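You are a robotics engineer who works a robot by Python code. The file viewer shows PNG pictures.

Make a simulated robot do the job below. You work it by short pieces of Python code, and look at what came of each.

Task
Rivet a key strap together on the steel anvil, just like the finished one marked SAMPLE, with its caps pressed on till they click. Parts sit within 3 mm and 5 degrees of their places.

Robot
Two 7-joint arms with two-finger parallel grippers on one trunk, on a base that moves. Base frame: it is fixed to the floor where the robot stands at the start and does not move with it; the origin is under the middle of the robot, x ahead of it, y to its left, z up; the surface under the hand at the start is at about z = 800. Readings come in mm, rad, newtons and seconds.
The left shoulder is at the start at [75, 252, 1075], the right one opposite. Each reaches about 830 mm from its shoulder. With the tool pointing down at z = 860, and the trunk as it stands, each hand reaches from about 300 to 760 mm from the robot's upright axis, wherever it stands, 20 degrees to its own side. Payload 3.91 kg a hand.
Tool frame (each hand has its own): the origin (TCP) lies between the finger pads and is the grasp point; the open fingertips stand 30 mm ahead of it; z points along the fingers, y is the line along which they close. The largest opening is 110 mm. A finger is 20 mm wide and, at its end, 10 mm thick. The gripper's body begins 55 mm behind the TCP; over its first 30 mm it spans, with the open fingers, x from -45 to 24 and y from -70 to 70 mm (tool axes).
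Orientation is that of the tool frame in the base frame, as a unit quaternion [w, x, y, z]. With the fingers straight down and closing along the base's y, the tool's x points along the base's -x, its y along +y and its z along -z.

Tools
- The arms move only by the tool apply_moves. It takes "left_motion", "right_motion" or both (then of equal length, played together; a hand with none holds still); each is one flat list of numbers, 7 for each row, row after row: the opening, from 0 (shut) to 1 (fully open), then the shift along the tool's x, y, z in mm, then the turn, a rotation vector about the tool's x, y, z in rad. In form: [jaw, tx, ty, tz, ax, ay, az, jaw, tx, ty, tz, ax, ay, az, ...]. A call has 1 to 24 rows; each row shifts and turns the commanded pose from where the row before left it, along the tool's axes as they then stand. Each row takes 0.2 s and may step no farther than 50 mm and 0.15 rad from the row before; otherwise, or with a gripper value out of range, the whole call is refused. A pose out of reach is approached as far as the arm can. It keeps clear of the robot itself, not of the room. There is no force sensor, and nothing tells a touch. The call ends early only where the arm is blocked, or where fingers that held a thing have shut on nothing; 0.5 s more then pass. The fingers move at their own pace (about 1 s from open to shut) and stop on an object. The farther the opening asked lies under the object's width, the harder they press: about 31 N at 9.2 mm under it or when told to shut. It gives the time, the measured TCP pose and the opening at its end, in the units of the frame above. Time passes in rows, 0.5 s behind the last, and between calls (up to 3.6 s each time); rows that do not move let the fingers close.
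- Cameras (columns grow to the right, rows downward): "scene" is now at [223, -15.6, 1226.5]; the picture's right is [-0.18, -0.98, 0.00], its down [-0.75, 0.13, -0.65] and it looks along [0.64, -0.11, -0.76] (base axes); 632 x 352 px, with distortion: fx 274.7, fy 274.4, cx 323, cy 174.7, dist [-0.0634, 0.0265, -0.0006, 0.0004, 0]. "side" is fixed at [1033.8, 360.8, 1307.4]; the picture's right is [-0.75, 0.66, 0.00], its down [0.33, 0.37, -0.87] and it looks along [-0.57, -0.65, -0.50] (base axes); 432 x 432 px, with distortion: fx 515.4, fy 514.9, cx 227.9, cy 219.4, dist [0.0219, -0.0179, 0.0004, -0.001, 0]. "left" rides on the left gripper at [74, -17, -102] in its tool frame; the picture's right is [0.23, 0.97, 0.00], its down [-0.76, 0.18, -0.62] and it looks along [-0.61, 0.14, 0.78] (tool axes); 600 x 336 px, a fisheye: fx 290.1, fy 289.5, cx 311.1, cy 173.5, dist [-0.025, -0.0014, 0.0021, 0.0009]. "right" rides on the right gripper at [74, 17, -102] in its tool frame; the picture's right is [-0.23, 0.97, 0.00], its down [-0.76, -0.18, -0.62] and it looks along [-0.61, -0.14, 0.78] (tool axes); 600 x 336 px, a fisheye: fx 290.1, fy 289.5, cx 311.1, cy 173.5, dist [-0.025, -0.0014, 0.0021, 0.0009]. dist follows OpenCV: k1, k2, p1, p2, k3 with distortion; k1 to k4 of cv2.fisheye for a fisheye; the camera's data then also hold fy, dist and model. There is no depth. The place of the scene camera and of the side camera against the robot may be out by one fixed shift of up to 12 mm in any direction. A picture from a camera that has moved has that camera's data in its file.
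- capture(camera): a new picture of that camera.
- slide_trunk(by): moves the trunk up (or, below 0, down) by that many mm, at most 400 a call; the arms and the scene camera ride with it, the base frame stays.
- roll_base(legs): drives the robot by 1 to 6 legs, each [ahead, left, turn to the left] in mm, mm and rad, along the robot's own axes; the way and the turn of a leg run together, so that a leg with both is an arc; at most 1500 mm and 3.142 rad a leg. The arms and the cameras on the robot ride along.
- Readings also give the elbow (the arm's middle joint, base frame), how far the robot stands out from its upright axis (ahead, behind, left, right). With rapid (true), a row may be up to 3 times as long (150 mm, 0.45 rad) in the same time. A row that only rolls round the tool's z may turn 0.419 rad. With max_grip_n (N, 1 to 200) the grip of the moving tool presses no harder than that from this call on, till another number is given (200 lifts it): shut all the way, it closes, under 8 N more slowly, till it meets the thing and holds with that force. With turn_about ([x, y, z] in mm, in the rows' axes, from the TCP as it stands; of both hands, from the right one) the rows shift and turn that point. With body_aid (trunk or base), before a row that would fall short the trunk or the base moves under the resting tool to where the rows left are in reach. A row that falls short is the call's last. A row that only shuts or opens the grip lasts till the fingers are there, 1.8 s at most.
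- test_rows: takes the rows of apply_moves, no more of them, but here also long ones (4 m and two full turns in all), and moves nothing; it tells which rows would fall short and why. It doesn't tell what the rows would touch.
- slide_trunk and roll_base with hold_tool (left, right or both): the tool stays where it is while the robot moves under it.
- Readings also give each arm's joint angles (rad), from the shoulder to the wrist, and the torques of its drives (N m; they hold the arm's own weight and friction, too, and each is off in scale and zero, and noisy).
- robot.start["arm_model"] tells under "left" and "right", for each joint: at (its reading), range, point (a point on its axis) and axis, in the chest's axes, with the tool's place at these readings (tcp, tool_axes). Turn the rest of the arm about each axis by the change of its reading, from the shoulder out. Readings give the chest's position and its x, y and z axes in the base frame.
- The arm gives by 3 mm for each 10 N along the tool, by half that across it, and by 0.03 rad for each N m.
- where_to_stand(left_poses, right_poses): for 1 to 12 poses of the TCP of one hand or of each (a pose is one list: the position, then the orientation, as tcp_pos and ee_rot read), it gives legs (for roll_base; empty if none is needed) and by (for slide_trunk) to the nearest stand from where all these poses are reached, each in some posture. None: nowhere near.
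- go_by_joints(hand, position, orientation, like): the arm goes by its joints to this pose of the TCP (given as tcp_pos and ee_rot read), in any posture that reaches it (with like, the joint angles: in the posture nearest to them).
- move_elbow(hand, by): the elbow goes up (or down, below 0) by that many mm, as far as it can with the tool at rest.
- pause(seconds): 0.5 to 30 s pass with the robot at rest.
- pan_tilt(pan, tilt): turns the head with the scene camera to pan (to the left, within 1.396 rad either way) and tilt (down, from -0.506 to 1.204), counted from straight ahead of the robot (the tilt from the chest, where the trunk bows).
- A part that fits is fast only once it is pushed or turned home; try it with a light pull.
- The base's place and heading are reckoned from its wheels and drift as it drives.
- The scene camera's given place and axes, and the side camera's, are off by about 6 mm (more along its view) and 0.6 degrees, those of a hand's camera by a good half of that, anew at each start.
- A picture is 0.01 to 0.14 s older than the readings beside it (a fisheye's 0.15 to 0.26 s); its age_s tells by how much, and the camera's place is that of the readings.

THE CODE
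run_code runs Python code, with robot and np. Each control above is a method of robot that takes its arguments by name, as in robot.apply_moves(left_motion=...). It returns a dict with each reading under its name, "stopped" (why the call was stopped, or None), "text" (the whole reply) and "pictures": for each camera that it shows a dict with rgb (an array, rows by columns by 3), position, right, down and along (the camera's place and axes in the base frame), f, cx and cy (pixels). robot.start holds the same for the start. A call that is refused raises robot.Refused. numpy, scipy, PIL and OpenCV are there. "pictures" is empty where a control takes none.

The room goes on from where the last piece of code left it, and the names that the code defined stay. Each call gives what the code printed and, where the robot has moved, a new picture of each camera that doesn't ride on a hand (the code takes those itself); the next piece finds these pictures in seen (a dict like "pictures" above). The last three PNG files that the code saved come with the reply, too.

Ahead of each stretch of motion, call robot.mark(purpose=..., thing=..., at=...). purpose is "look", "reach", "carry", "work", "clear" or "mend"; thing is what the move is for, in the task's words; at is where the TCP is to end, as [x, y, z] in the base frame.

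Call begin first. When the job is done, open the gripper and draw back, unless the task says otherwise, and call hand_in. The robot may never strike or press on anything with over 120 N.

Request:
begin()

```text
The code runs in /workdir/runs/start0.
time: 0.0
left_tcp_pos: [432.3, 21.4, 1113.9]
left_ee_rot: [-0.001, -0.001, 1.0, -0.001]
left_gripper_width: 109.9
left_joint angles: [2.361, 0.209, -1.152, 1.63, 1.862, -2.011, 1.538]
left_joint torques: [17.38, 1.78, 6.03, -2.06, 0.14, -0.28, 0.21]
left_elbow: [394.9, 293.0, 1166.9]
right_tcp_pos: [406.4, -410.7, 1118.7]
right_ee_rot: [0.001, 0.0, 1.0, 0.0]
right_gripper_width: 109.8
right_joint angles: [0.412, 2.114, 0.482, 1.843, 2.178, -1.693, 0.483]
right_joint torques: [9.0, 10.82, 5.45, -3.22, 0.22, 0.01, 0.05]
right_elbow: [126.2, -531.6, 1252.5]
trunk travel left (down, up): [-338.0, 176.0]
robot x, y, heading: [-0.4, 0.2, -0.004]
stands out: [486.0, 309.0, 363.0, 609.0]
chest position: [57.2, 0.1, 1085.5]
chest axes: [[0.8528, 0.0, -0.5222], [0.0, 1.0, 0.0], [0.5222, 0.0, 0.8528]]
head pan, tilt: [-0.176, 0.862]
at 0 s; pictures: scene, side
```

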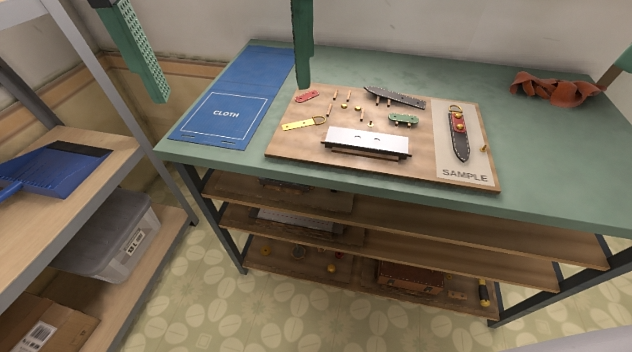

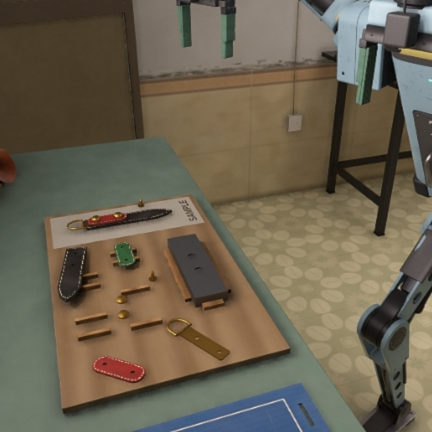

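```python
from PIL import Image
import cv2
print(robot.start.keys())
print(robot.start['pictures'].keys())
for k,v in robot.start['pictures'].items():
    print(k,{a:b for a,b in v.items() if a!='rgb'})
def up(rgb,box,s,name):
    im=Image.fromarray(rgb).crop(box)
    im=im.resize((im.width*s,im.height*s),Image.BICUBIC); im.save(name)
P=robot.start['pictures']
up(P['scene']['rgb'],(250,70,520,200),5,'a.png')
up(P['side']['rgb'],(30,180,310,420),5,'b.png')
l=robot.capture(camera='left'); r=robot.capture(camera='right')
print(l['text'])
L=l['pictures']['left'];R=r['pictures']['right']
Image.fromarray(np.vstack([L['rgb'],R['rgb']])).resize((1200,1344),Image.BICUBIC).save('c.png')
print({a:b for a,b in L.items() if a!='rgb'})
print(robot.start['arm_model'])
```

```text
dict_keys(['stopped', 'text', 'time', 'left_tcp_pos', 'left_ee_rot', 'left_gripper_width', 'left_joint angles', 'left_joint torques', 'left_elbow', 'right_tcp_pos', 'right_ee_rot', 'right_gripper_width', 'right_joint angles', 'right_joint torques', 'right_elbow', 'trunk travel left (down, up)', 'robot x, y, heading', 'stands out', 'chest position', 'chest axes', 'head pan, tilt', 'pictures', 'arm_model'])
dict_keys(['scene', 'right', 'left', 'side'])
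scene {'position': array([ 223. ,  -15.6, 1226.5]), 'right': array([-0.1754, -0.9845,  0.    ]), 'down': array([-0.7471,  0.1331, -0.6512]), 'along': array([ 0.6411, -0.1142, -0.7589]), 'f': 274.7, 'cx': 323.0, 'cy': 174.7, 'fy': 274.4, 'dist': array([-0.0634,  0.0265, -0.0006,  0.0004,  0.    ]), 'model': 'radial', 'age_s': 0.045}
right {'position': array([ 332.2, -392.5, 1219.9]), 'right': array([2.281e-01, 9.737e-01, 8.000e-04]), 'down': array([ 0.7601, -0.1787,  0.6247]), 'along': array([ 0.6084, -0.1419, -0.7808]), 'f': 290.1, 'cx': 311.1, 'cy': 173.5, 'fy': 289.5, 'dist': array([-0.025 , -0.0014,  0.0021,  0.0009]), 'model': 'fisheye', 'age_s': 0.199}
left {'position': array([ 357.1,    4.2, 1215.5]), 'right': array([-2.287e-01,  9.735e-01, -2.000e-04]), 'down': array([0.7618, 0.1791, 0.6226]), 'along': array([ 0.6061,  0.1423, -0.7826]), 'f': 290.1, 'cx': 311.1, 'cy': 173.5, 'fy': 289.5, 'dist': array([-0.025 , -0.0014,  0.0021,  0.0009]), 'model': 'fisheye', 'age_s': 0.213}
side {'position': array([1033.8,  360.8, 1307.4]), 'right': array([-0.7526,  0.6585,  0.    ]), 'down': array([ 0.3261,  0.3727, -0.8688]), 'along': array([-0.5721, -0.6538, -0.4952]), 'f': 515.4, 'cx': 227.9, 'cy': 219.4, 'fy': 514.9, 'dist': array([ 0.0219, -0.0179,  0.0004, -0.001 ,  0.    ]), 'model': 'radial', 'age_s': 0.058}
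taken
{'position': array([ 357.1,    4.2, 1215.5]), 'right': array([-2.287e-01,  9.735e-01, -2.000e-04]), 'down': array([0.7618, 0.1791, 0.6226]), 'along': array([ 0.6061,  0.1423, -0.7826]), 'f': 290.1, 'cx': 311.1, 'cy': 173.5, 'fy': 289.5, 'dist': array([-0.025 , -0.0014,  0.0021,  0.0009]), 'model': 'fisheye', 'age_s': 0.213}
{'left': {'at': [2.36126, 0.21031, -1.15192, 1.63084, 1.86139, -2.0101, 1.53816], 'range': [[-1.15192, 2.96706], [-0.40143, 2.56563], [-2.56563, 2.56563], [0.03491, 2.51327], [-2.86234, 2.86234], [-2.00713, 2.00713], [-3.00197, 3.00197]], 'point': [[20.0, 182.0, 0.0], [20.0, 252.0, 0.0], [88.7, 272.8, 69.4], [244.3, 294.7, 243.9], [245.4, 210.4, 302.8], [204.5, 21.5, 382.0], [233.2, 21.5, 335.1]], 'axis': [[0.0, -1.0, 0.0], [-0.7106, 0.0, 0.7036], [-0.6881, -0.2087, -0.695], [0.7089, -0.3977, -0.5824], [0.1958, 0.9044, -0.3792], [-0.8523, -0.0343, -0.522], [-0.5223, 0.0004, 0.8528]], 'slides': [False, False, False, False, False, False, False], 'tcp': [303.7, 21.4, 220.0], 'tool_axes': [[-0.8528, -0.0017, -0.5223], [-0.0012, 1.0, -0.0012], [0.5223, -0.0004, -0.8528]]}, 'right': {'at': [0.41207, 2.11429, 0.48154, 1.84342, 2.17765, -1.69367, 0.48311], 'range': [[-1.15192, 2.96706], [-0.40143, 2.56563], [-2.56563, 2.56563], [0.03491, 2.51327], [-2.86234, 2.86234], [-2.00713, 2.00713], [-3.00197, 3.00197]], 'point': [[20.0, -182.0, 0.0], [20.0, -252.0, 0.0], [-0.7, -337.5, 47.3], [-29.3, -529.7, 179.2], [37.3, -507.1, 254.2], [180.4, -410.8, 372.0], [209.1, -410.8, 325.1]], 'axis': [[0.0, -1.0, 0.0], [-0.9163, 0.0, -0.4006], [-0.2072, -0.8559, 0.4738], [-0.7282, 0.4584, 0.5096], [0.685, 0.4612, 0.564], [0.3959, -0.8855, 0.2432], [0.523, -0.0002, -0.8523]], 'slides': [False, False, False, False, False, False, False], 'tcp': [279.8, -410.8, 210.1], 'tool_axes':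 [[-0.8523, -0.0001, -0.523], [0.0, 1.0, -0.0002], [0.523, -0.0002, -0.8523]]}}
at 0 s; pictures: a.png, b.png, c.png
```

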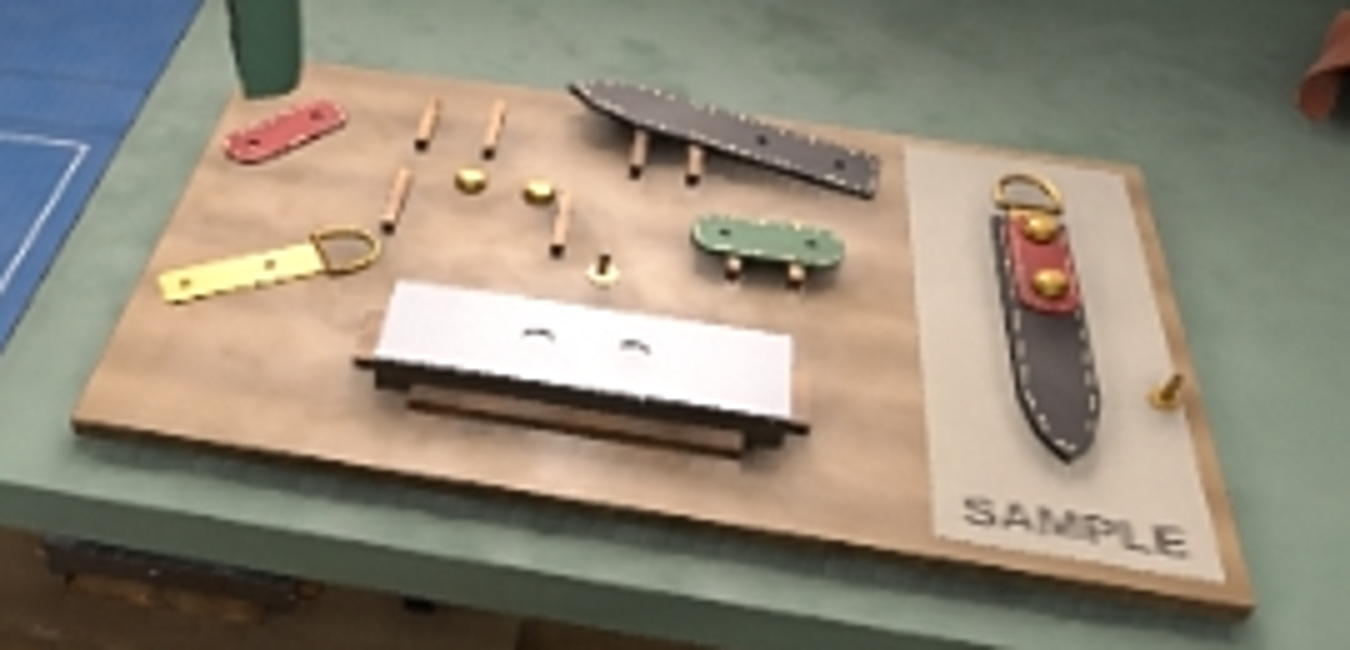

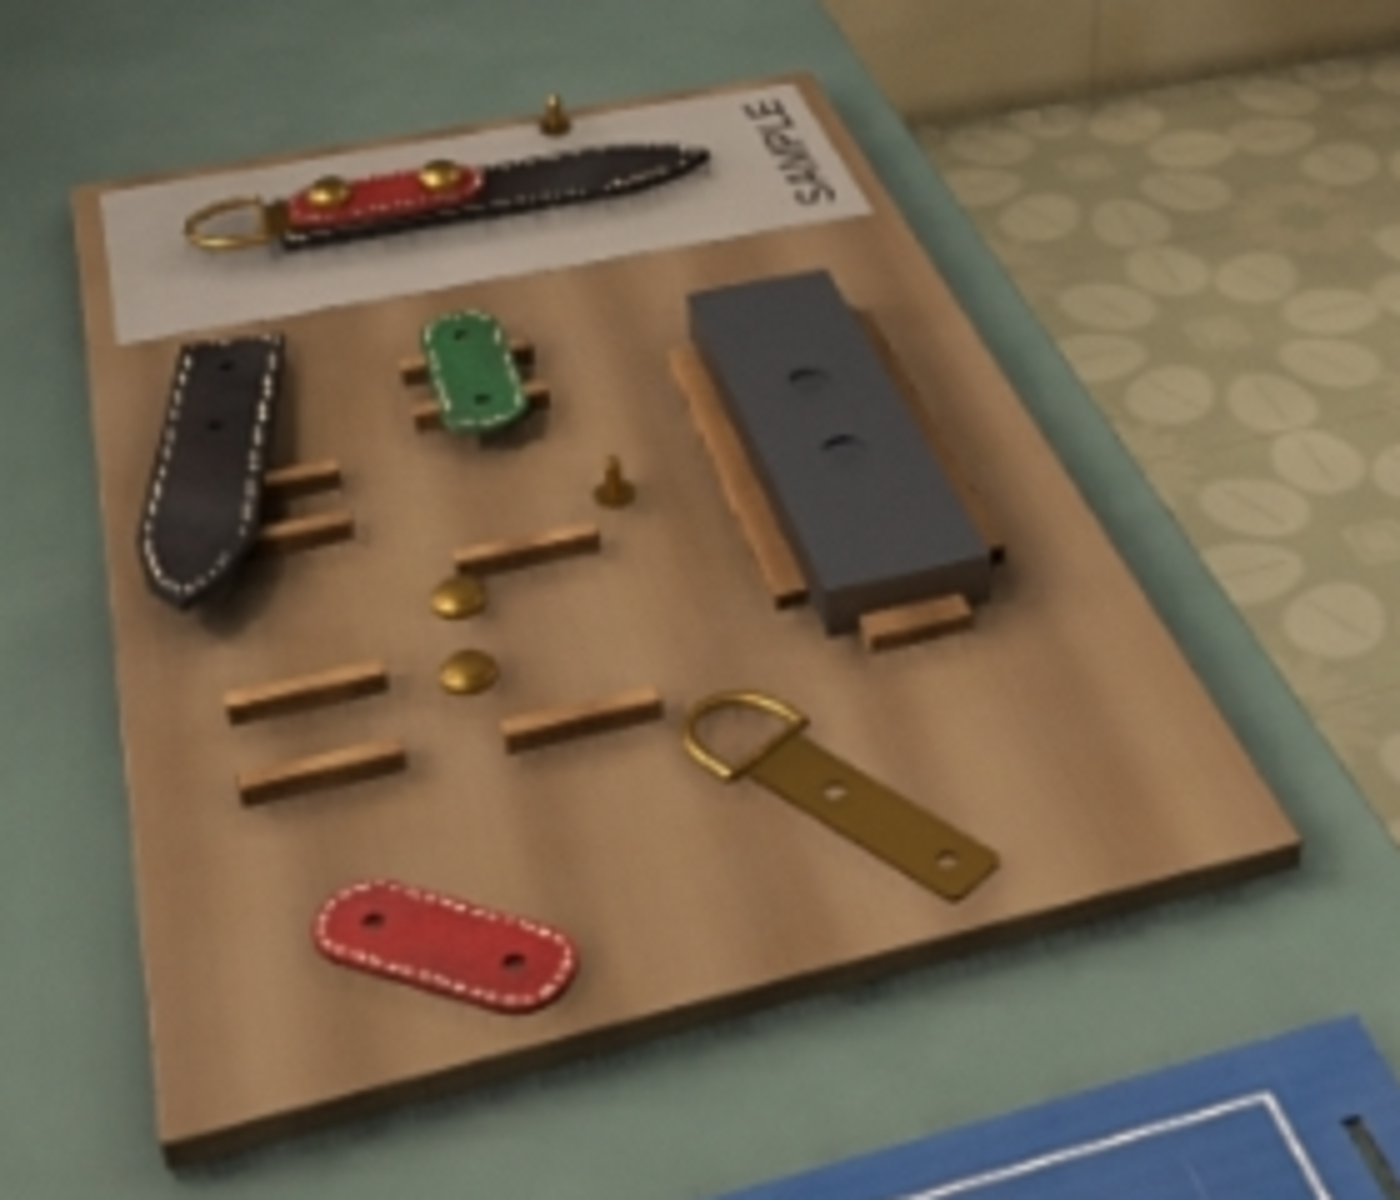

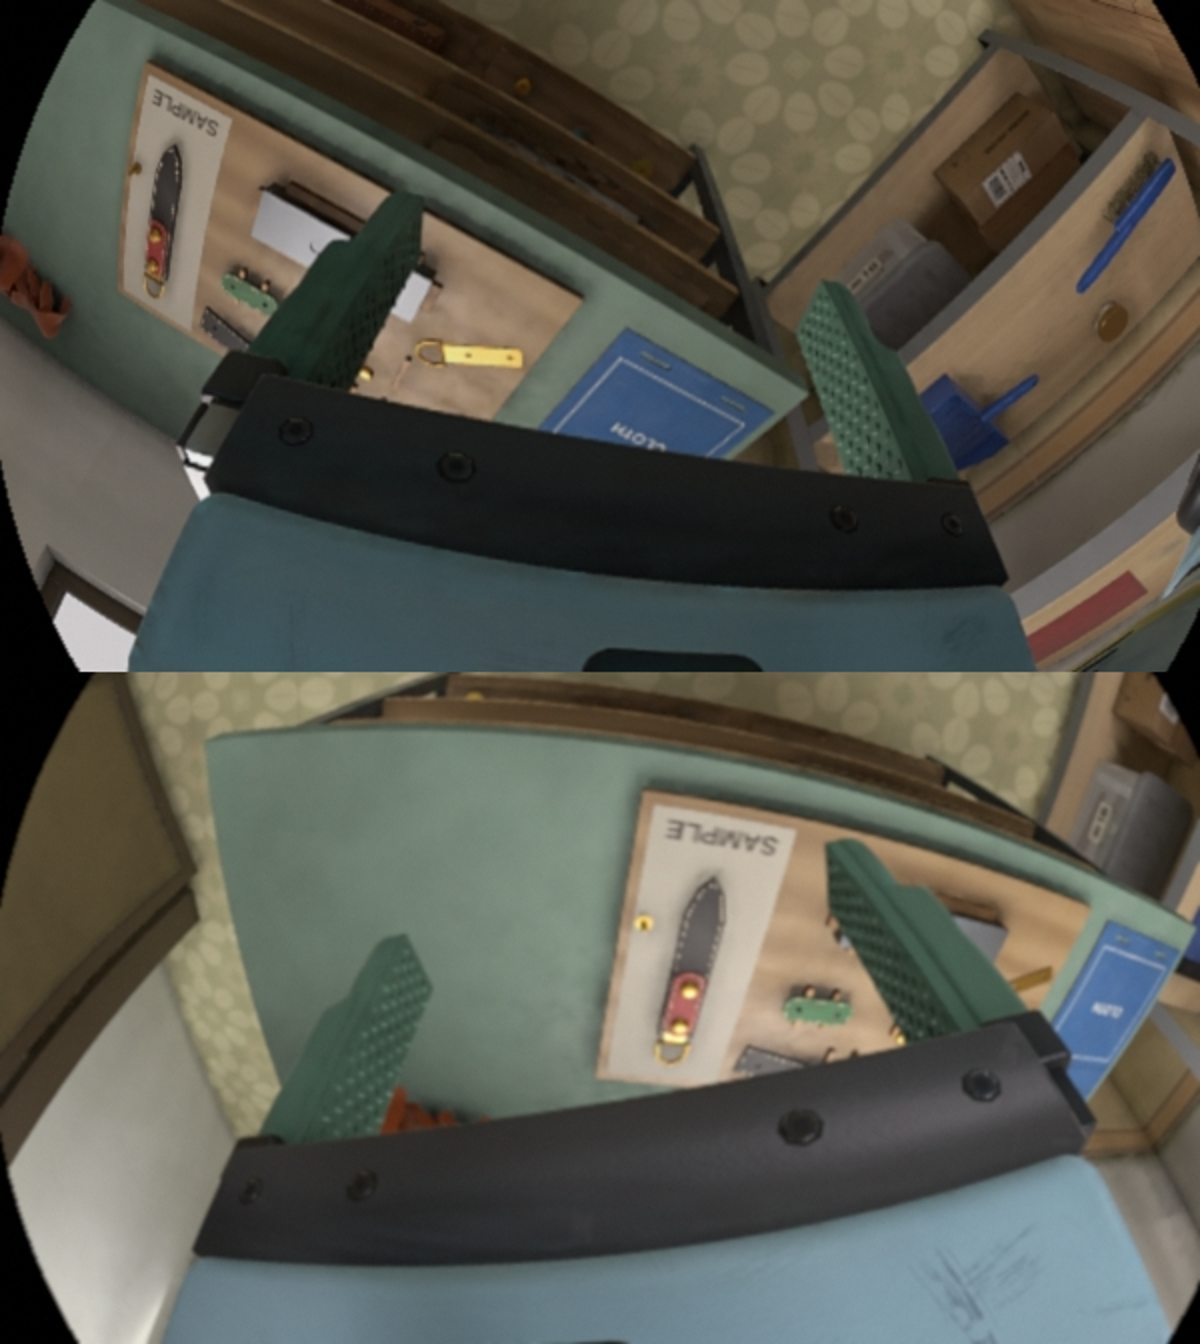

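```python
from scipy.spatial.transform import Rotation as Rot
from scipy.optimize import least_squares
def camR(c): 
    M=np.array([c['right'],c['down'],c['along']],float)
    u,s,vt=np.linalg.svd(M); return u@vt
def K(c): return np.array([[c['f'],0,c['cx']],[0,c['fy'],c['cy']],[0,0,1.]])
def proj(c,X):
    X=np.atleast_2d(np.array(X,float)); Y=(X-c['position'])@camR(c).T
    if c['model']=='fisheye':
        r=np.hypot(Y[:,0],Y[:,1]); th=np.arctan2(r,Y[:,2]); k=c['dist']
        td=th*(1+k[0]*th**2+k[1]*th**4+k[2]*th**6+k[3]*th**8); s=td/np.maximum(r,1e-9)
        return np.c_[c['cx']+c['f']*Y[:,0]*s,c['cy']+c['fy']*Y[:,1]*s]
    x=Y[:,0]/Y[:,2];y=Y[:,1]/Y[:,2];r2=x*x+y*y;k1,k2,p1,p2,k3=c['dist']
    a=1+k1*r2+k2*r2*r2+k3*r2**3
    return np.c_[c['cx']+c['f']*(x*a+2*p1*x*y+p2*(r2+2*x*x)),c['cy']+c['fy']*(y*a+p1*(r2+2*y*y)+2*p2*x*y)]
def ray(c,uv):
    p=np.array(uv,float).reshape(-1,1,2)
    if c['model']=='fisheye': q=cv2.fisheye.undistortPoints(p,K(c),np.array(c['dist']))
    else: q=cv2.undistortPoints(p,K(c),np.array(c['dist']))
    d=np.c_[q.reshape(-1,2),np.ones(len(p))]@camR(c)
    return d/np.linalg.norm(d,axis=1)[:,None]
def onz(c,uv,z):
    d=ray(c,uv); t=(z-c['position'][2])/d[:,2]; return np.squeeze(c['position']+d*t[:,None])
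def tri(obs):
    A=np.zeros((3,3));b=np.zeros(3)
    for c,uv in obs:
        d=ray(c,uv)[0];M=np.eye(3)-np.outer(d,d);A+=M;b+=M@c['position']
    X=np.linalg.solve(A,b)
    return X,[np.round(proj(c,X)[0]-uv,1) for c,uv in obs]
np.set_printoptions(precision=2,suppress=True,linewidth=150)
S0=P['scene'];D0=P['side'];L0=L;R0=R
fa=lambda x,y:np.array([250+(x+.5)/5-.5,70+(y+.5)/5-.5])
fb=lambda x,y:np.array([30+(x+.5)/5-.5,180+(y+.5)/5-.5])
pts={'board_near_left':((75,420),(1300,840)),'board_near_right':((1255,603),(808,72)),'board_far_right':((1140,167),(72,187)),
'dimpleL':((538,337),(843,447)),'dimpleR':((634,349),(808,380)),'anvil_farL':((397,281),(826,590)),'anvil_farR':((792,336),(688,297)),'anvil_nearR':((790,417),(828,269)),'anvil_nearL':((374,358),(988,553)),
'post1':((603,273),(614,492)),'post2':((1165,399),(555,125)),'capL':((471,181),(468,671)),'capR':((539,192),(458,598)),
'redh1':((248,141),(514,961)),'redh2':((318,116),(373,919)),'ringh1':((184,283),(947,860)),'ringh2':((270,264),(835,792)),
'straph1':((762,140),(214,424)),'straph2':((839,164),(227,366)),'straptip':((571,88),(183,605)),'gh1':((724,232),(483,399)),'gh2':((811,243),(461,333)),
'scap1':((1040,228),(329,191)),'scap2':((1050,284),(440,175)),'stip':((1068,460),(710,156))}
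for k,(a,b) in pts.items():
    print(k,*tri([(S0,fa(*a)),(D0,fb(*b))]))
def ortho(c,x0,x1,y0,y1,z,s):
    # top view: rows = -x, columns = -y
    xs=x1-(np.arange(int((x1-x0)*s))+.5)/s; ys=y1-(np.arange(int((y1-y0)*s))+.5)/s
    X,Y=np.meshgrid(xs,ys,indexing='ij'); uv=proj(c,np.c_[X.ravel(),Y.ravel(),np.full(X.size,z)]).astype(np.float32)
    return cv2.remap(c['rgb'],uv[:,0].reshape(X.shape),uv[:,1].reshape(X.shape),cv2.INTER_CUBIC)
```

```text
board_near_left [639.75  33.18 825.05] [array([-0.2,  0.1]), array([-0.3, -0.1])]
board_near_right [ 466.77 -399.5   826.22] [array([ 1.1, -1. ]), array([0.7, 1. ])]
board_far_right [ 733.53 -510.06  824.36] [array([ 0.6, -0.7]), array([0.6, 0.9])]
dimpleL [ 636.2  -162.36  844.39] [array([ 0.3, -0.4]), array([0.5, 0.5])]
dimpleR [ 621.66 -199.3   844.6 ] [array([ 0.2, -0.3]), array([0.3, 0.3])]
anvil_farL [ 682.97 -111.32  843.52] [array([ 0.2, -0.2]), array([0.4, 0.3])]
anvil_farR [ 619.85 -268.54  842.94] [array([ 0.2, -0.3]), array([0.3, 0.3])]
anvil_nearR [ 573.76 -249.55  843.88] [array([ 0.5, -0.5]), array([0.5, 0.6])]
anvil_nearL [636.62 -93.15 843.4 ] [array([ 0.5, -0.4]), array([0.7, 0.6])]
post1 [ 691.08 -209.    828.1 ] [array([ 0.3, -0.3]), array([0.4, 0.4])]
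post2 [ 572.41 -424.81  827.97] [array([ 1. , -1.1]), array([0.8, 1.2])]
capL [ 770.16 -165.19  828.2 ] [array([ 0.2, -0.2]), array([0.3, 0.3])]
capR [ 755.26 -195.53  828.44] [array([ 0.1, -0.2]), array([0.2, 0.2])]
redh1 [819.92 -61.21 830.38] [array([ 0.1, -0.1]), array([0.2, 0.2])]
redh2 [838.11 -99.18 828.47] [array([-0.1,  0.1]), array([-0.2, -0.2])]
ringh1 [716.33 -19.45 828.19] [array([-0.,  0.]), array([-0., -0.])]
ringh2 [722.45 -59.08 828.14] [array([-0.2,  0.1]), array([-0.3, -0.2])]
straph1 [ 771.42 -315.44  834.86] [array([ 0.3, -0.4]), array([0.4, 0.6])]
straph2 [ 750.54 -349.02  831.2 ] [array([ 0.3, -0.4]), array([0.5, 0.6])]
straptip [ 823.07 -229.5   841.08] [array([ 0.2, -0.2]), array([0.3, 0.4])]
gh1 [ 700.57 -269.04  836.61] [array([ 0.3, -0.4]), array([0.4, 0.5])]
gh2 [ 685.9  -306.22  837.29] [array([ 0.5, -0.6]), array([0.6, 0.8])]
scap1 [ 674.96 -415.07  841.22] [array([ 0.6, -0.7]), array([0.6, 1. ])]
scap2 [ 637.54 -400.26  840.32] [array([ 0.7, -0.8]), array([0.7, 1. ])]
stip [ 543.71 -361.28  830.75] [array([ 0.8, -0.8]), array([0.7, 0.9])]
at 0 s; pictures: none, as the robot has not moved
```

```python
Image.fromarray(ortho(D0,440,930,-540,60,828,2.2)).save('a.png')
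up(D0['rgb'],(55,190,185,245),10,'b.png')
up(R0['rgb'],(300,80,390,210),9,'c.png')
```

```text
at 0 s; pictures: a.png, b.png, c.png
```

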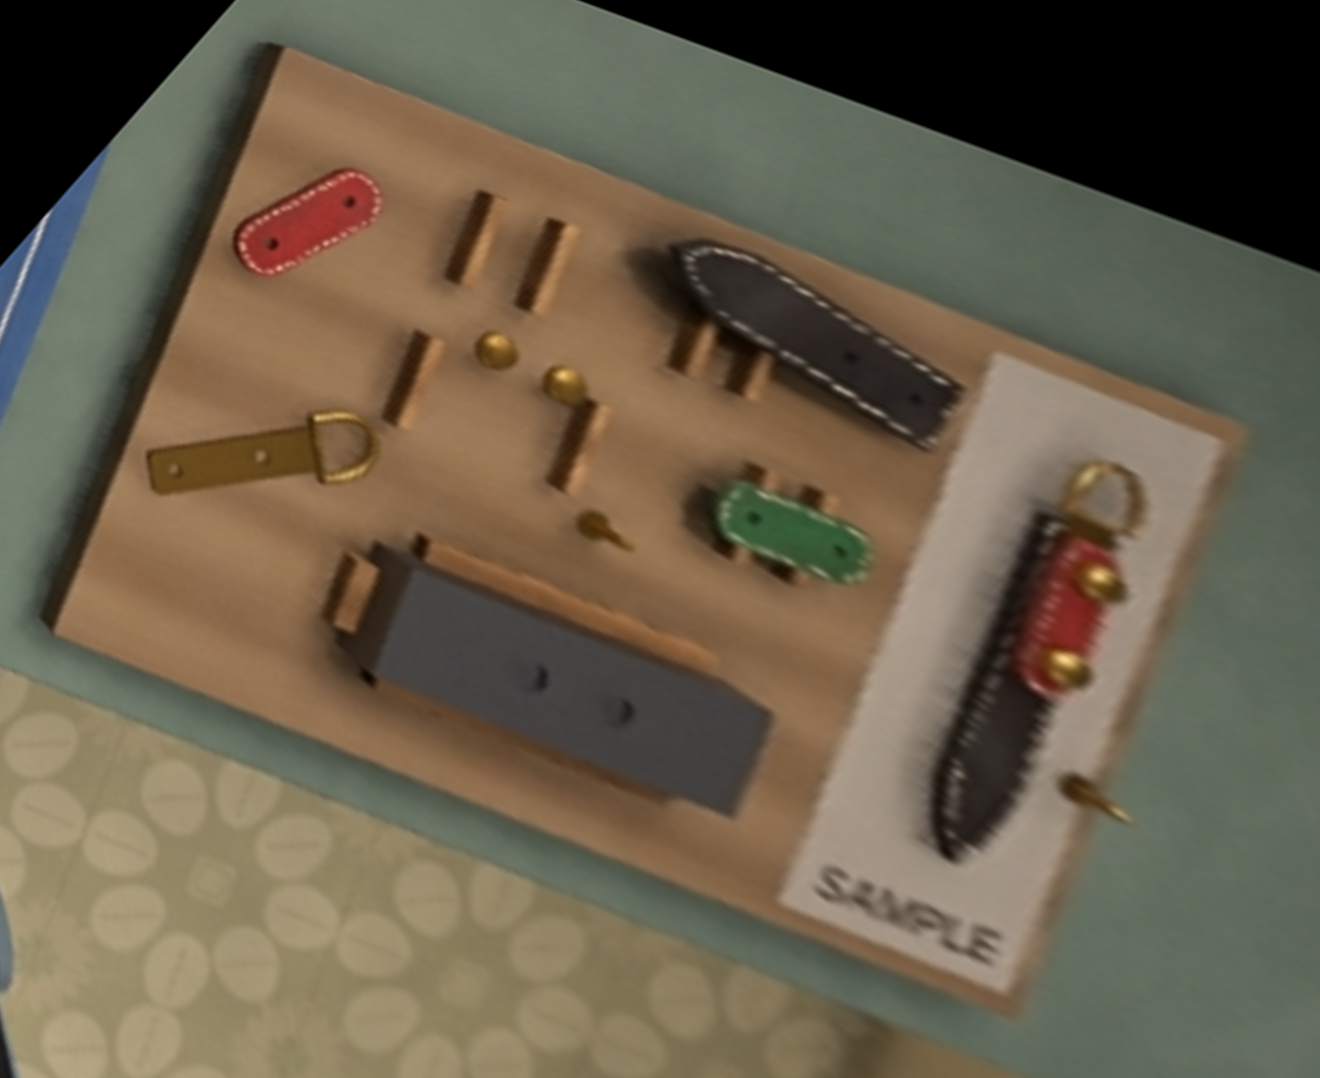

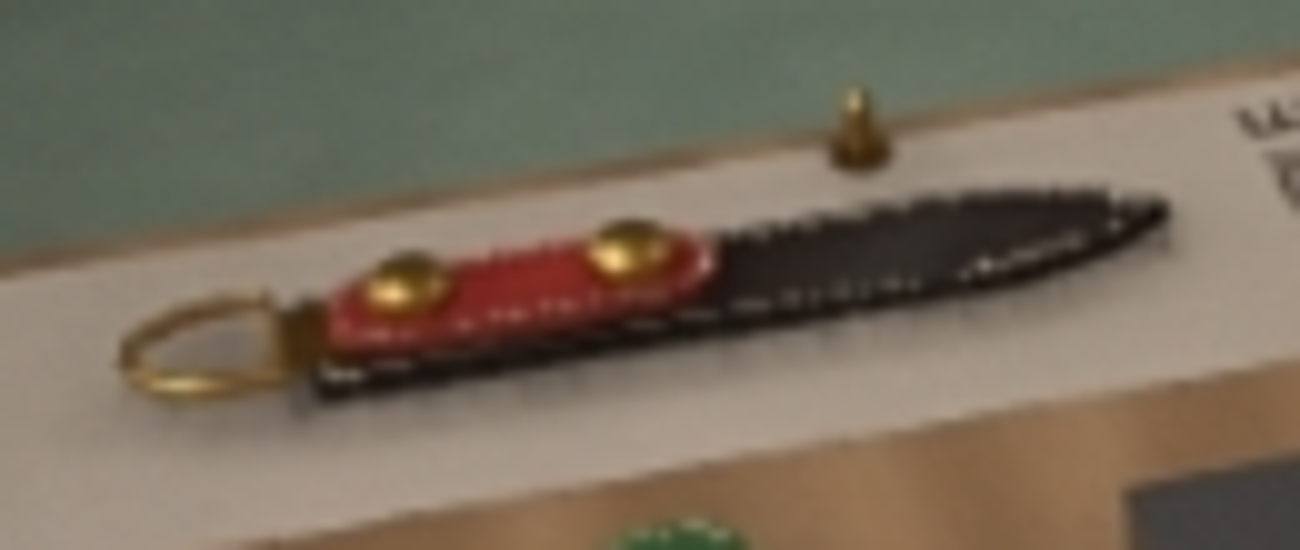

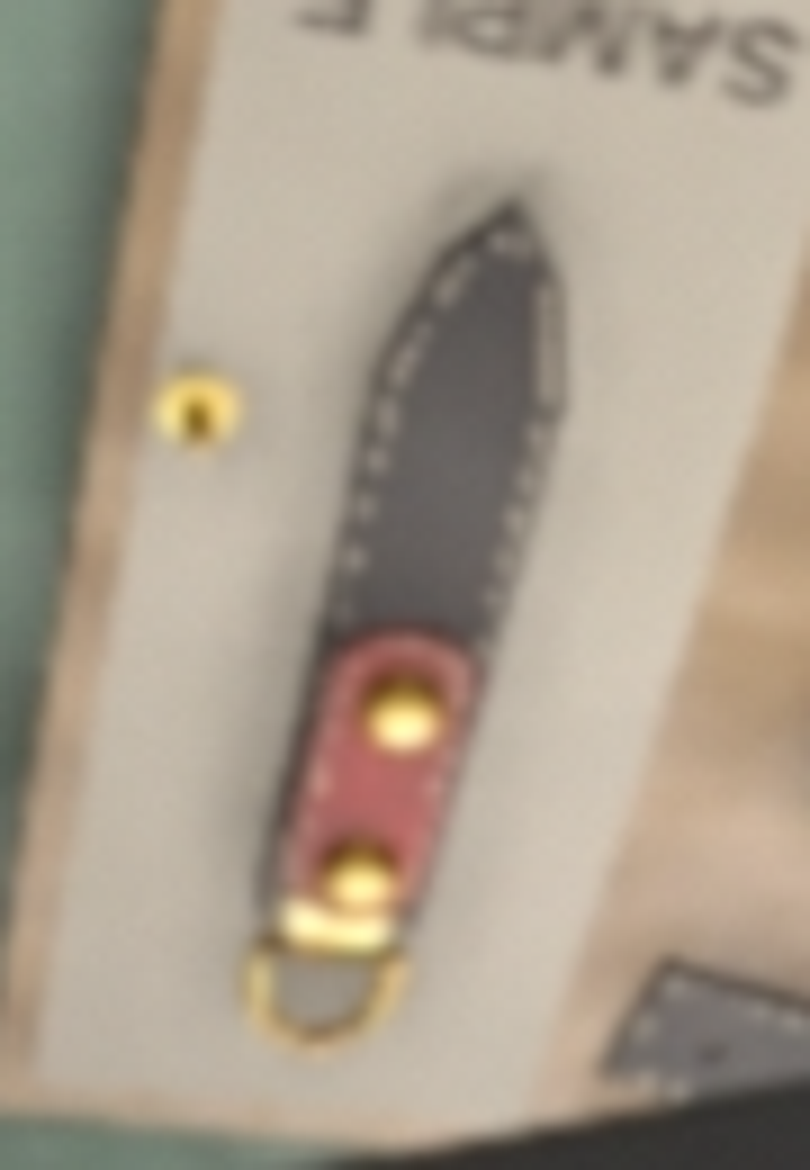

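```python
th=np.arctan2(-0.371,0.928); U=np.array([np.cos(th),np.sin(th),0]);V=np.array([-np.sin(th),np.cos(th),0])
def Rdown(a):
    # tool z down, tool x heading a
    x=np.array([np.cos(a),np.sin(a),0]);z=np.array([0,0,-1.]);return np.c_[x,np.cross(z,x),z]
def quat(Rm):
    q=Rot.from_matrix(Rm).as_quat();return [float(q[3]),float(q[0]),float(q[1]),float(q[2])]
def qR(q): return Rot.from_quat([q[1],q[2],q[3],q[0]]).as_matrix()
for uv in [(155,150),(300,172),(600,226)]:
    p=onz(S0,uv,815);print('edge',p,p@U,p@V)
for uv in [(140,143),(60,228),(0,300)]:
  for z in (600,700,800):
    p=onz(S0,uv,z);print('shelf',p,p@U,p@V)
print('shelf corner',tri([(S0,np.array([110,150.])),(L0,np.array([958/2,468/2]))]))
for uv in [(359,325),(352,428),(400,130)]:
    d=ray(D0,uv)[0]
    for y in(-100,0,100): print('knee',uv,D0['position']+d*(y-D0['position'][1])/d[1])
a0=th+np.pi/2
poses=[[691,-209,860]+quat(Rdown(a0)),[572,-425,860]+quat(Rdown(a0)),[629,-181,880]+quat(Rdown(a0)),[761,-332,855]+quat(Rdown(a0-.17)),[719,-39,855]+quat(Rdown(a0+.54)),[829,-80,855]+quat(Rdown(a0+.84)),[761,-332,930]+quat(Rdown(a0-.17)),[829,-80,930]+quat(Rdown(a0+.84))]
print(robot.where_to_stand(left_poses=poses))
print(robot.where_to_stand(right_poses=poses))
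up(L0['rgb'],(60,20,300,220),5,'a.png')
up(L0['rgb'],(380,120,520,260),7,'b.png')
```

```text
edge [705.22 272.24 815.  ] 553.7721756964356 514.5796360335629
edge [585.65 -33.67 815.  ] 556.3032354415725 186.13782127445413
edge [ 367.89 -535.39  815.  ] 540.3477140391572 -360.56470066888096
shelf [1003.2   483.03  600.  ] 752.2025590849267 820.9222543198977
shelf [878.66 403.44 700.  ] 666.1138329838079 700.7904237645619
shelf [754.13 323.85 800.  ] 580.025106882689 580.6585932092262
shelf [690.26 612.59 600.  ] 413.537113993479 825.0556447892237
shelf [615.68 512.32 700.  ] 381.5051229428706 704.2640551805238
shelf [541.1  412.05 800.  ] 349.47313189226213 583.4724655718239
shelf [517.15 657.38 600.  ] 236.16682414081674 802.3791519213257
shelf [470.2  549.96 700.  ] 232.44613234841452 685.2071142468474
shelf [423.25 442.54 800.  ] 228.7254405560123 568.035076572369
shelf corner (array([ 484.88,  184.44, 1048.9 ]), [array([-17.2, -26. ]), array([ -7.3, -32.1])])
knee (359, 325) [ 251.49 -100.    551.47]
knee (359, 325) [421.26   0.   715.52]
knee (359, 325) [591.03 100.   879.57]
knee (352, 428) [ 204.9  -100.    178.86]
knee (352, 428) [384.78   0.   423.77]
knee (352, 428) [564.66 100.   668.68]
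knee (400, 130) [ 221.38 -100.    989.09]
knee (400, 130) [ 397.69    0.   1058.17]
knee (400, 130) [ 573.99  100.   1127.25]
{'stopped': None, 'text': 'legs: [[150.0, -225.0, 0.0], [0.0, 0.0, -0.524]]\nby: 0.0', 'legs': [[150.0, -225.0, 0.0], [0.0, 0.0, -0.524]], 'by': 0.0, 'pictures': {}}
{'stopped': None, 'text': 'legs: [[225.0, 0.0, 0.0], [0.0, 0.0, 0.262]]\nby: 0.0', 'legs': [[225.0, 0.0, 0.0], [0.0, 0.0, 0.262]], 'by': 0.0, 'pictures': {}}
at 0 s; pictures: scene, side, a.png, b.png
```

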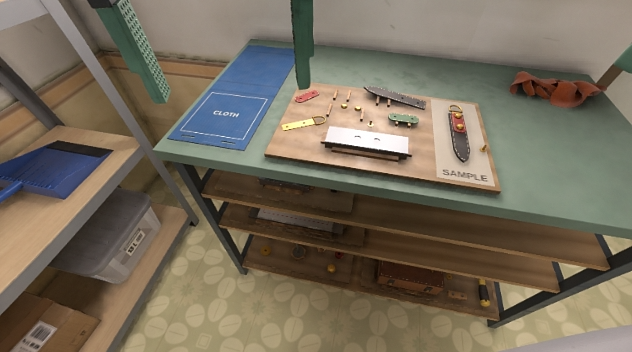

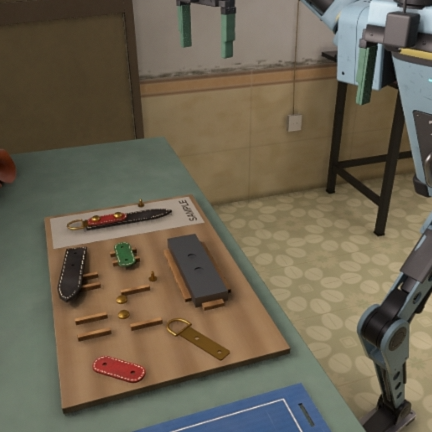

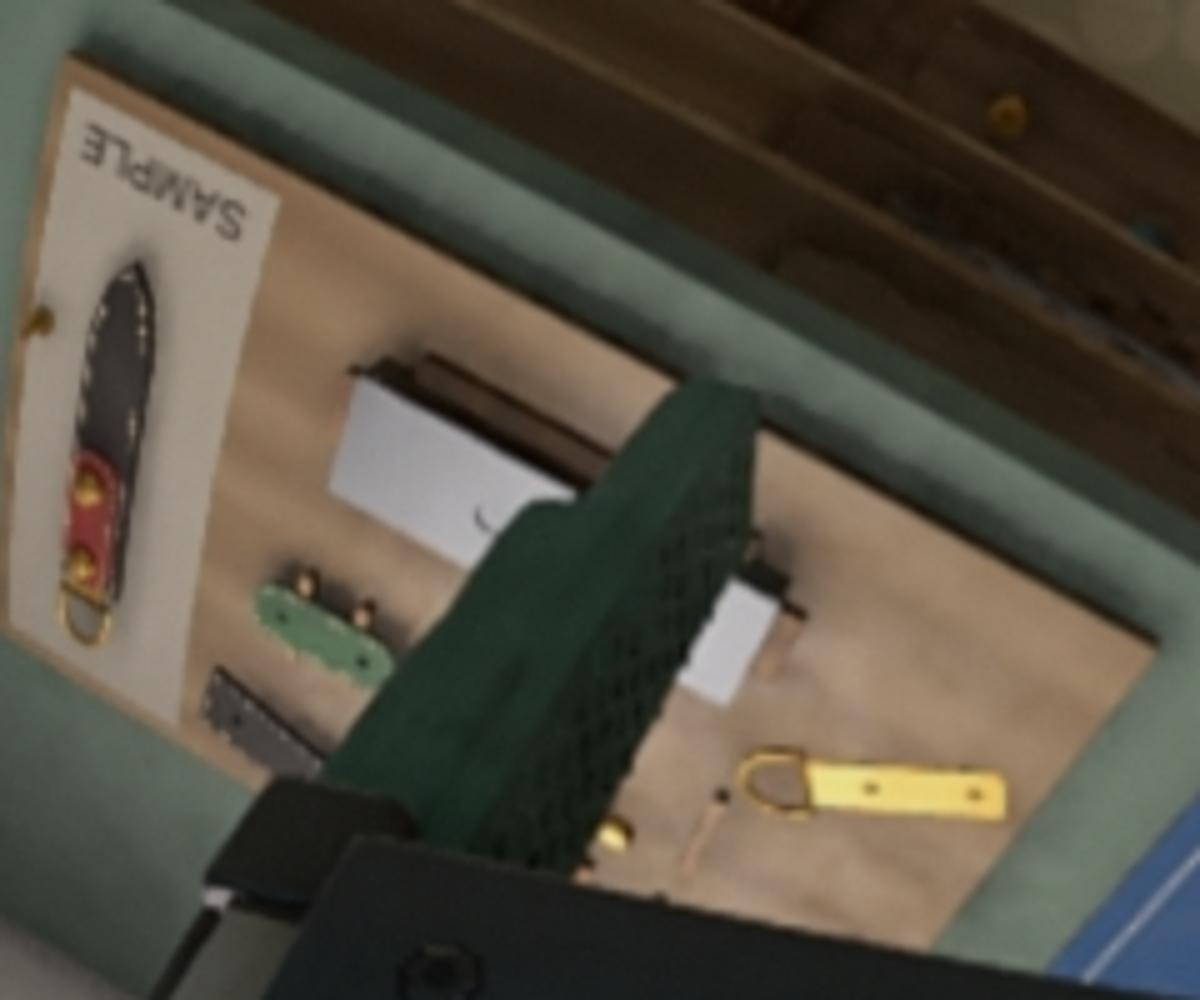

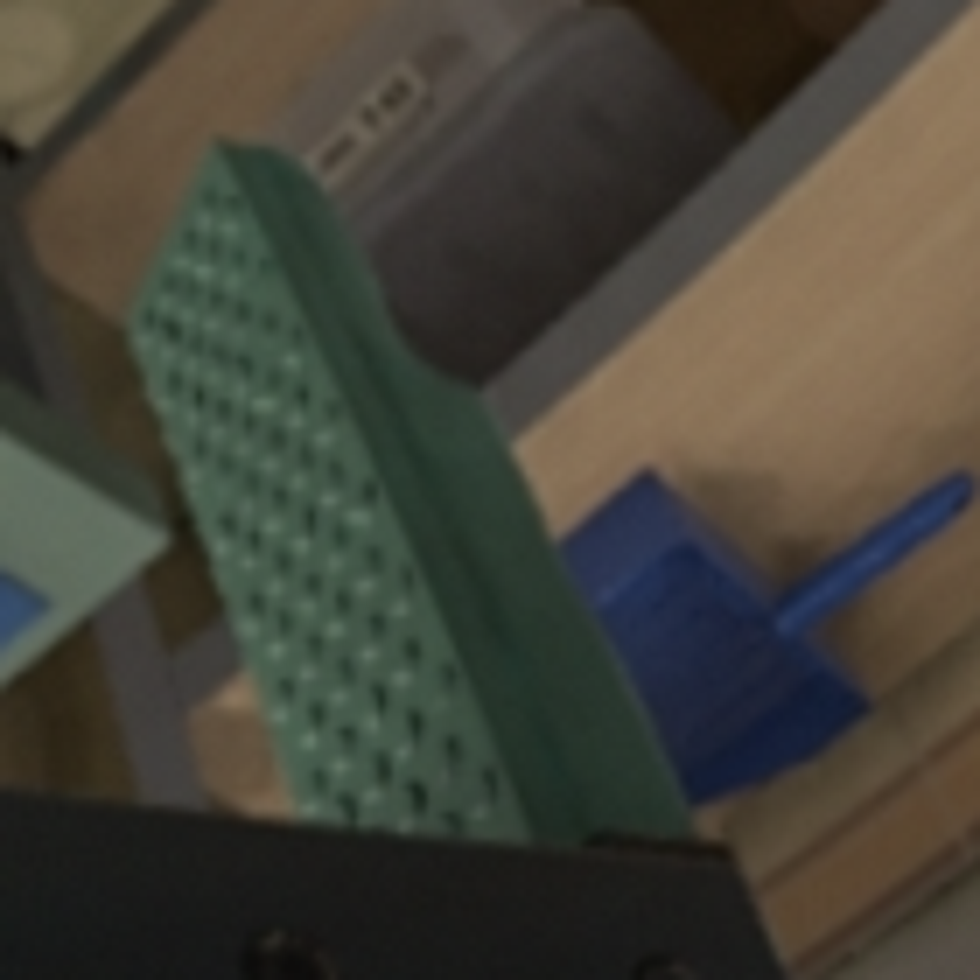

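```python
AM=robot.start['arm_model']['left']
def fk(q,chp,cha,full=False):
    Rm=np.eye(3);t=np.zeros(3);ps=[];ax=[]
    for i in range(7):
        p=np.array(AM['point'][i]);a=np.array(AM['axis'][i]);a=a/np.linalg.norm(a)
        ps.append(Rm@p+t);ax.append(Rm@a)
        Ri=Rot.from_rotvec(a*(q[i]-AM['at'][i])).as_matrix()
        t=Rm@(p-Ri@p)+t;Rm=Rm@Ri
    C=np.array(cha).T
    p=C@(Rm@np.array(AM['tcp'])+t)+chp;Rt=C@Rm@np.array(AM['tool_axes']).T
    if full: return p,Rt,np.array(ps)@C.T+chp,np.array(ax)@C.T
    return p,Rt
st=robot.start
print(fk(st['left_joint angles'],np.array(st['chest position']),st['chest axes']))
lo,hi=np.array(AM['range']).T
def ik(p,Rt,chp,cha,q0):
    def f(q):
        a,b=fk(q,chp,cha);return np.r_[a-p,200*Rot.from_matrix(b@Rt.T).as_rotvec(),0.3*(q-q0)]
    s=least_squares(f,np.clip(q0,lo+.01,hi-.01),bounds=(lo,hi));return s.x,np.linalg.norm(s.fun[:6])
for u0,v0 in[(170,-90),(200,-110)]:
    Rb=Rot.from_euler('z',th).as_matrix();chp=u0*U+v0*V+Rb@np.array(st['chest position']);cha=np.array(st['chest axes'])@Rb.T
    print(u0,v0)
    for ps in poses:
        print(*ik(np.array(ps[:3]),qR(ps[3:]),chp,cha,np.array([1.6,.4,-.8,1.3,1.6,-1.3,0])))
```

```text
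(array([ 430.87,   21.22, 1114.39]), array([[-1., -0., -0.],
       [-0.,  1.,  0.],
       [ 0.,  0., -1.]]))
170 -90
[ 1.82  0.52 -1.22  1.62  1.31 -1.77 -0.55] 0.0003295673326717559
[ 1.91 -0.1  -1.35  1.2   1.29 -1.71 -0.32] 0.0005414238240731502
[ 1.78  0.62 -1.17  1.91  1.37 -1.85 -0.36] 0.0003535211943586345
[ 1.96  0.04 -1.29  0.77  1.27 -1.64 -1.05] 0.0017815953388168062
[ 1.64  0.95 -1.02  1.8   1.33 -1.78 -0.27] 0.0003490963347809601
[ 1.82  0.66 -1.11  1.21  1.25 -1.73 -0.26] 0.0003154833470797871
[ 2.08  0.04 -1.25  0.76  1.31 -1.76 -1.05] 0.0019038618552711007
[ 1.94  0.65 -1.09  1.2   1.3  -1.86 -0.26] 0.0003887401753987674
200 -110
[ 1.78  0.62 -1.19  1.77  1.33 -1.79 -0.5 ] 0.0003368676318693656
[ 1.89 -0.01 -1.35  1.41  1.3  -1.74 -0.2 ] 0.00035520742695359397
[ 1.74  0.71 -1.13  2.05  1.39 -1.86 -0.32] 0.00039718779484932825
[ 1.92  0.2  -1.29  1.07  1.29 -1.68 -0.91] 0.0008890715029635239
[ 1.58  1.05 -0.97  1.91  1.36 -1.76 -0.27] 0.0004019521824940353
[ 1.76  0.77 -1.07  1.37  1.27 -1.75 -0.23] 0.00024382756241732211
[ 2.04  0.19 -1.24  1.06  1.34 -1.8  -0.91] 0.0009627706932262098
[ 1.89  0.76 -1.04  1.36  1.32 -1.89 -0.21] 0.0002966186895775072
at 0 s; pictures: none, as the robot has not moved
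```

```python
d=190*U-100*V
c=Rot.from_euler('z',-th/2).apply(d)/np.sinc(th/2/np.pi)
robot.mark(purpose='reach',thing='rivet parts on the bench',at=[float(x) for x in d+Rot.from_euler('z',th).apply([432,21,1114])])
st=robot.roll_base(legs=[[float(c[0]),float(c[1]),float(th)]])
print(st['text'])
views=[]
def snap(tag='',n=1):
    cs=[robot.capture(camera='left')['pictures']['left'] for i in range(n)]
    c=dict(cs[-1]); c['rgb']=np.mean([x['rgb'].astype(float) for x in cs],0).round().astype(np.uint8)
    c['tcp']=np.array(st['left_tcp_pos'],float);c['Rt']=qR(st['left_ee_rot']);c['w']=st['left_gripper_width'];c['tag']=tag;c['q']=st['left_joint angles'];c['tau']=st['left_joint torques']
    views.append(c);print('view',len(views)-1,tag,c['tcp'],c['position'],c['w']);return c
c=snap('stand',4)
up(c['rgb'],(0,0,600,336),2,'a.png')
print(robot.capture(camera='left').keys())
```

```text
time: 2.2
left_tcp_pos: [549.1, -304.1, 1114.8]
left_ee_rot: [0.0, 0.187, 0.982, 0.0]
left_gripper_width: 109.9
left_joint angles: [2.361, 0.211, -1.152, 1.63, 1.861, -2.011, 1.538]
left_joint torques: [17.28, 1.41, 5.8, -1.91, 0.15, -0.3, 0.13]
left_elbow: [613.3, -35.2, 1166.7]
right_tcp_pos: [364.9, -695.5, 1117.6]
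right_ee_rot: [-0.001, 0.188, 0.982, 0.001]
right_gripper_width: 109.8
right_joint angles: [0.412, 2.114, 0.482, 1.843, 2.178, -1.693, 0.483]
right_joint torques: [8.75, 10.9, 5.47, -3.37, 0.26, -0.01, 0.02]
right_elbow: [62.7, -701.7, 1250.7]
trunk travel left (down, up): [-338.0, 176.0]
robot x, y, heading: [138.1, -161.0, -0.379]
stands out: [486.0, 309.0, 363.0, 609.0]
chest position: [193.5, -184.6, 1085.0]
chest axes: [[0.7923, -0.315, -0.5225], [0.3696, 0.9292, 0.0004], [0.4854, -0.1934, 0.8526]]
head pan, tilt: [-0.176, 0.862]
view 0 stand [ 549.1 -304.1 1114.8] [ 472.5 -291.  1216.2] 109.9
dict_keys(['stopped', 'text', 'taken', 'pictures'])
at 2 s; pictures: scene, side, a.png
```

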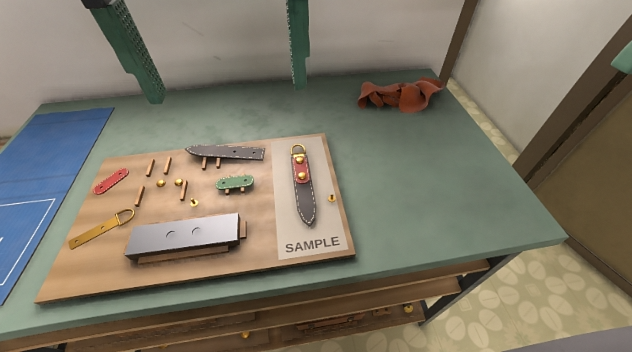

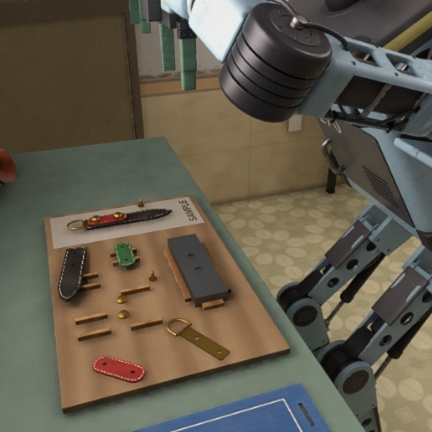

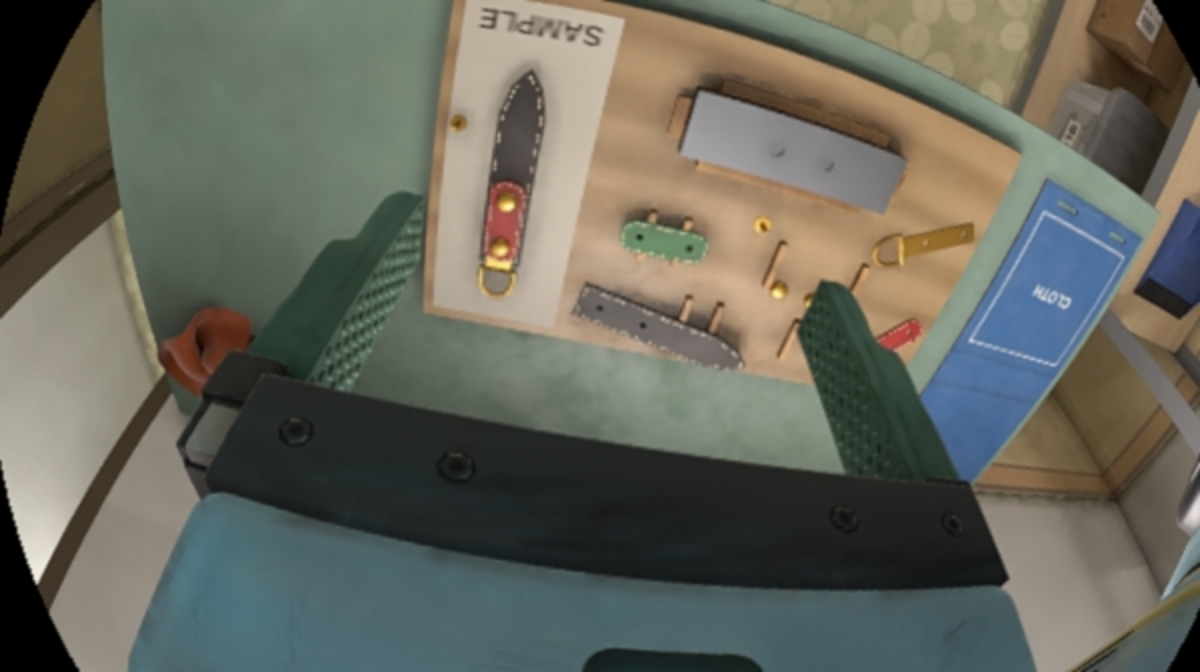

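```python
S1=seen['scene'];D1=seen['side']
cmd={'p':np.array(st['left_tcp_pos'],float),'R':qR(st['left_ee_rot']),'j':1.0}
def plan(p1,R1=None,jaw=None,via=(),speed=28,wmax=0.11,n=None,hold=0,p0=None,R0_=None):
    p0=cmd['p'] if p0 is None else p0;Ra=cmd['R'] if R0_ is None else R0_;j0=cmd['j']
    R1=Ra if R1 is None else R1; j1=j0 if jaw is None else jaw/110.
    W=np.array([p0]+[np.array(v,float) for v in via]+[np.array(p1,float)])
    for it in range(4):
        if len(W)>2:
            N=[W[0]]
            for i in range(len(W)-1):
                if i>0:N.append(.75*W[i]+.25*W[i+1])
                if i<len(W)-2:N.append(.25*W[i]+.75*W[i+1])
            W=np.array(N+[W[-1]])
    s=np.r_[0,np.cumsum(np.linalg.norm(np.diff(W,axis=0),axis=1))]
    rv=Rot.from_matrix(Ra.T@R1).as_rotvec()
    if n is None: n=int(min(24-hold,max(2,np.ceil(1.5*max(s[-1]/speed,np.linalg.norm(rv)/wmax)))))
    rows=[];pp=p0;Rp=Ra
    for i in range(1,n+1):
        t=i/n;e=t*t*(3-2*t)
        p=np.array([np.interp(e*s[-1],s,W[:,k]) for k in range(3)]);Rn=Ra@Rot.from_rotvec(rv*e).as_matrix()
        rows+= [j0+(j1-j0)*min(1,t*1.15)]+list(Rp.T@(p-pp))+list(Rot.from_matrix(Rp.T@Rn).as_rotvec());pp=p;Rp=Rn
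    rows+=[j1,0,0,0,0,0,0]*hold
    return [float(x) for x in rows],np.array(p1,float),R1,j1
log=[]
def report():
    p=np.array(st['left_tcp_pos']);e=Rot.from_matrix(qR(st['left_ee_rot'])@cmd['R'].T).as_rotvec()
    print('t',st['time'],'stopped',st['stopped'],'tcp',p,'meas-cmd',p-cmd['p'],'rot err mrad',e*1000,'w',st['left_gripper_width'])
    print('   q',st['left_joint angles'],'tau',st['left_joint torques'],'chest',st['chest position'],'elbow',st['left_elbow'])
    log.append((dict(cmd),{k:v for k,v in st.items() if k!='pictures'}))
def go(p1,R1=None,jaw=None,grip=None,**kw):
    global st
    rows,p,Rn,j=plan(p1,R1,jaw,**kw)
    a={} if grip is None else {'max_grip_n':grip}
    st=robot.apply_moves(left_motion=rows,**a);cmd.update(p=p,R=Rn,j=j);report()
def mark(purpose,thing,at): robot.mark(purpose=purpose,thing=thing,at=[float(x) for x in at])
RA=Rdown(a0)
print(robot.test_rows(left_motion=plan([691,-209,930],RA,30)[0])['text'])
mark('reach','rivet post',[691,-209,862])
go([640,-243,1005],Rdown(a0+0.6),60,speed=35,wmax=.14)
c=snap('in1',4);up(c['rgb'],(0,0,600,336),2,'a.png')
```

```text
every row is in reach
t 4.7 stopped None tcp [ 640.7 -241.3 1005.5] meas-cmd [0.7 1.7 0.5] rot err mrad [-4.37  0.94  0.07] w 59.9
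   q [2.309, 0.518, -1.456, 1.747, 1.773, -1.74, 0.284] tau [18.01, 1.01, 7.05, -1.87, 0.21, -0.4, 0.08] chest [193.5, -184.4, 1085.3] elbow [632.6, 64.5, 1135.2]
view 1 in1 [ 640.7 -241.3 1005.5] [ 606.5 -172.2 1106.1] 59.9
at 5 s; pictures: scene, side, a.png
```

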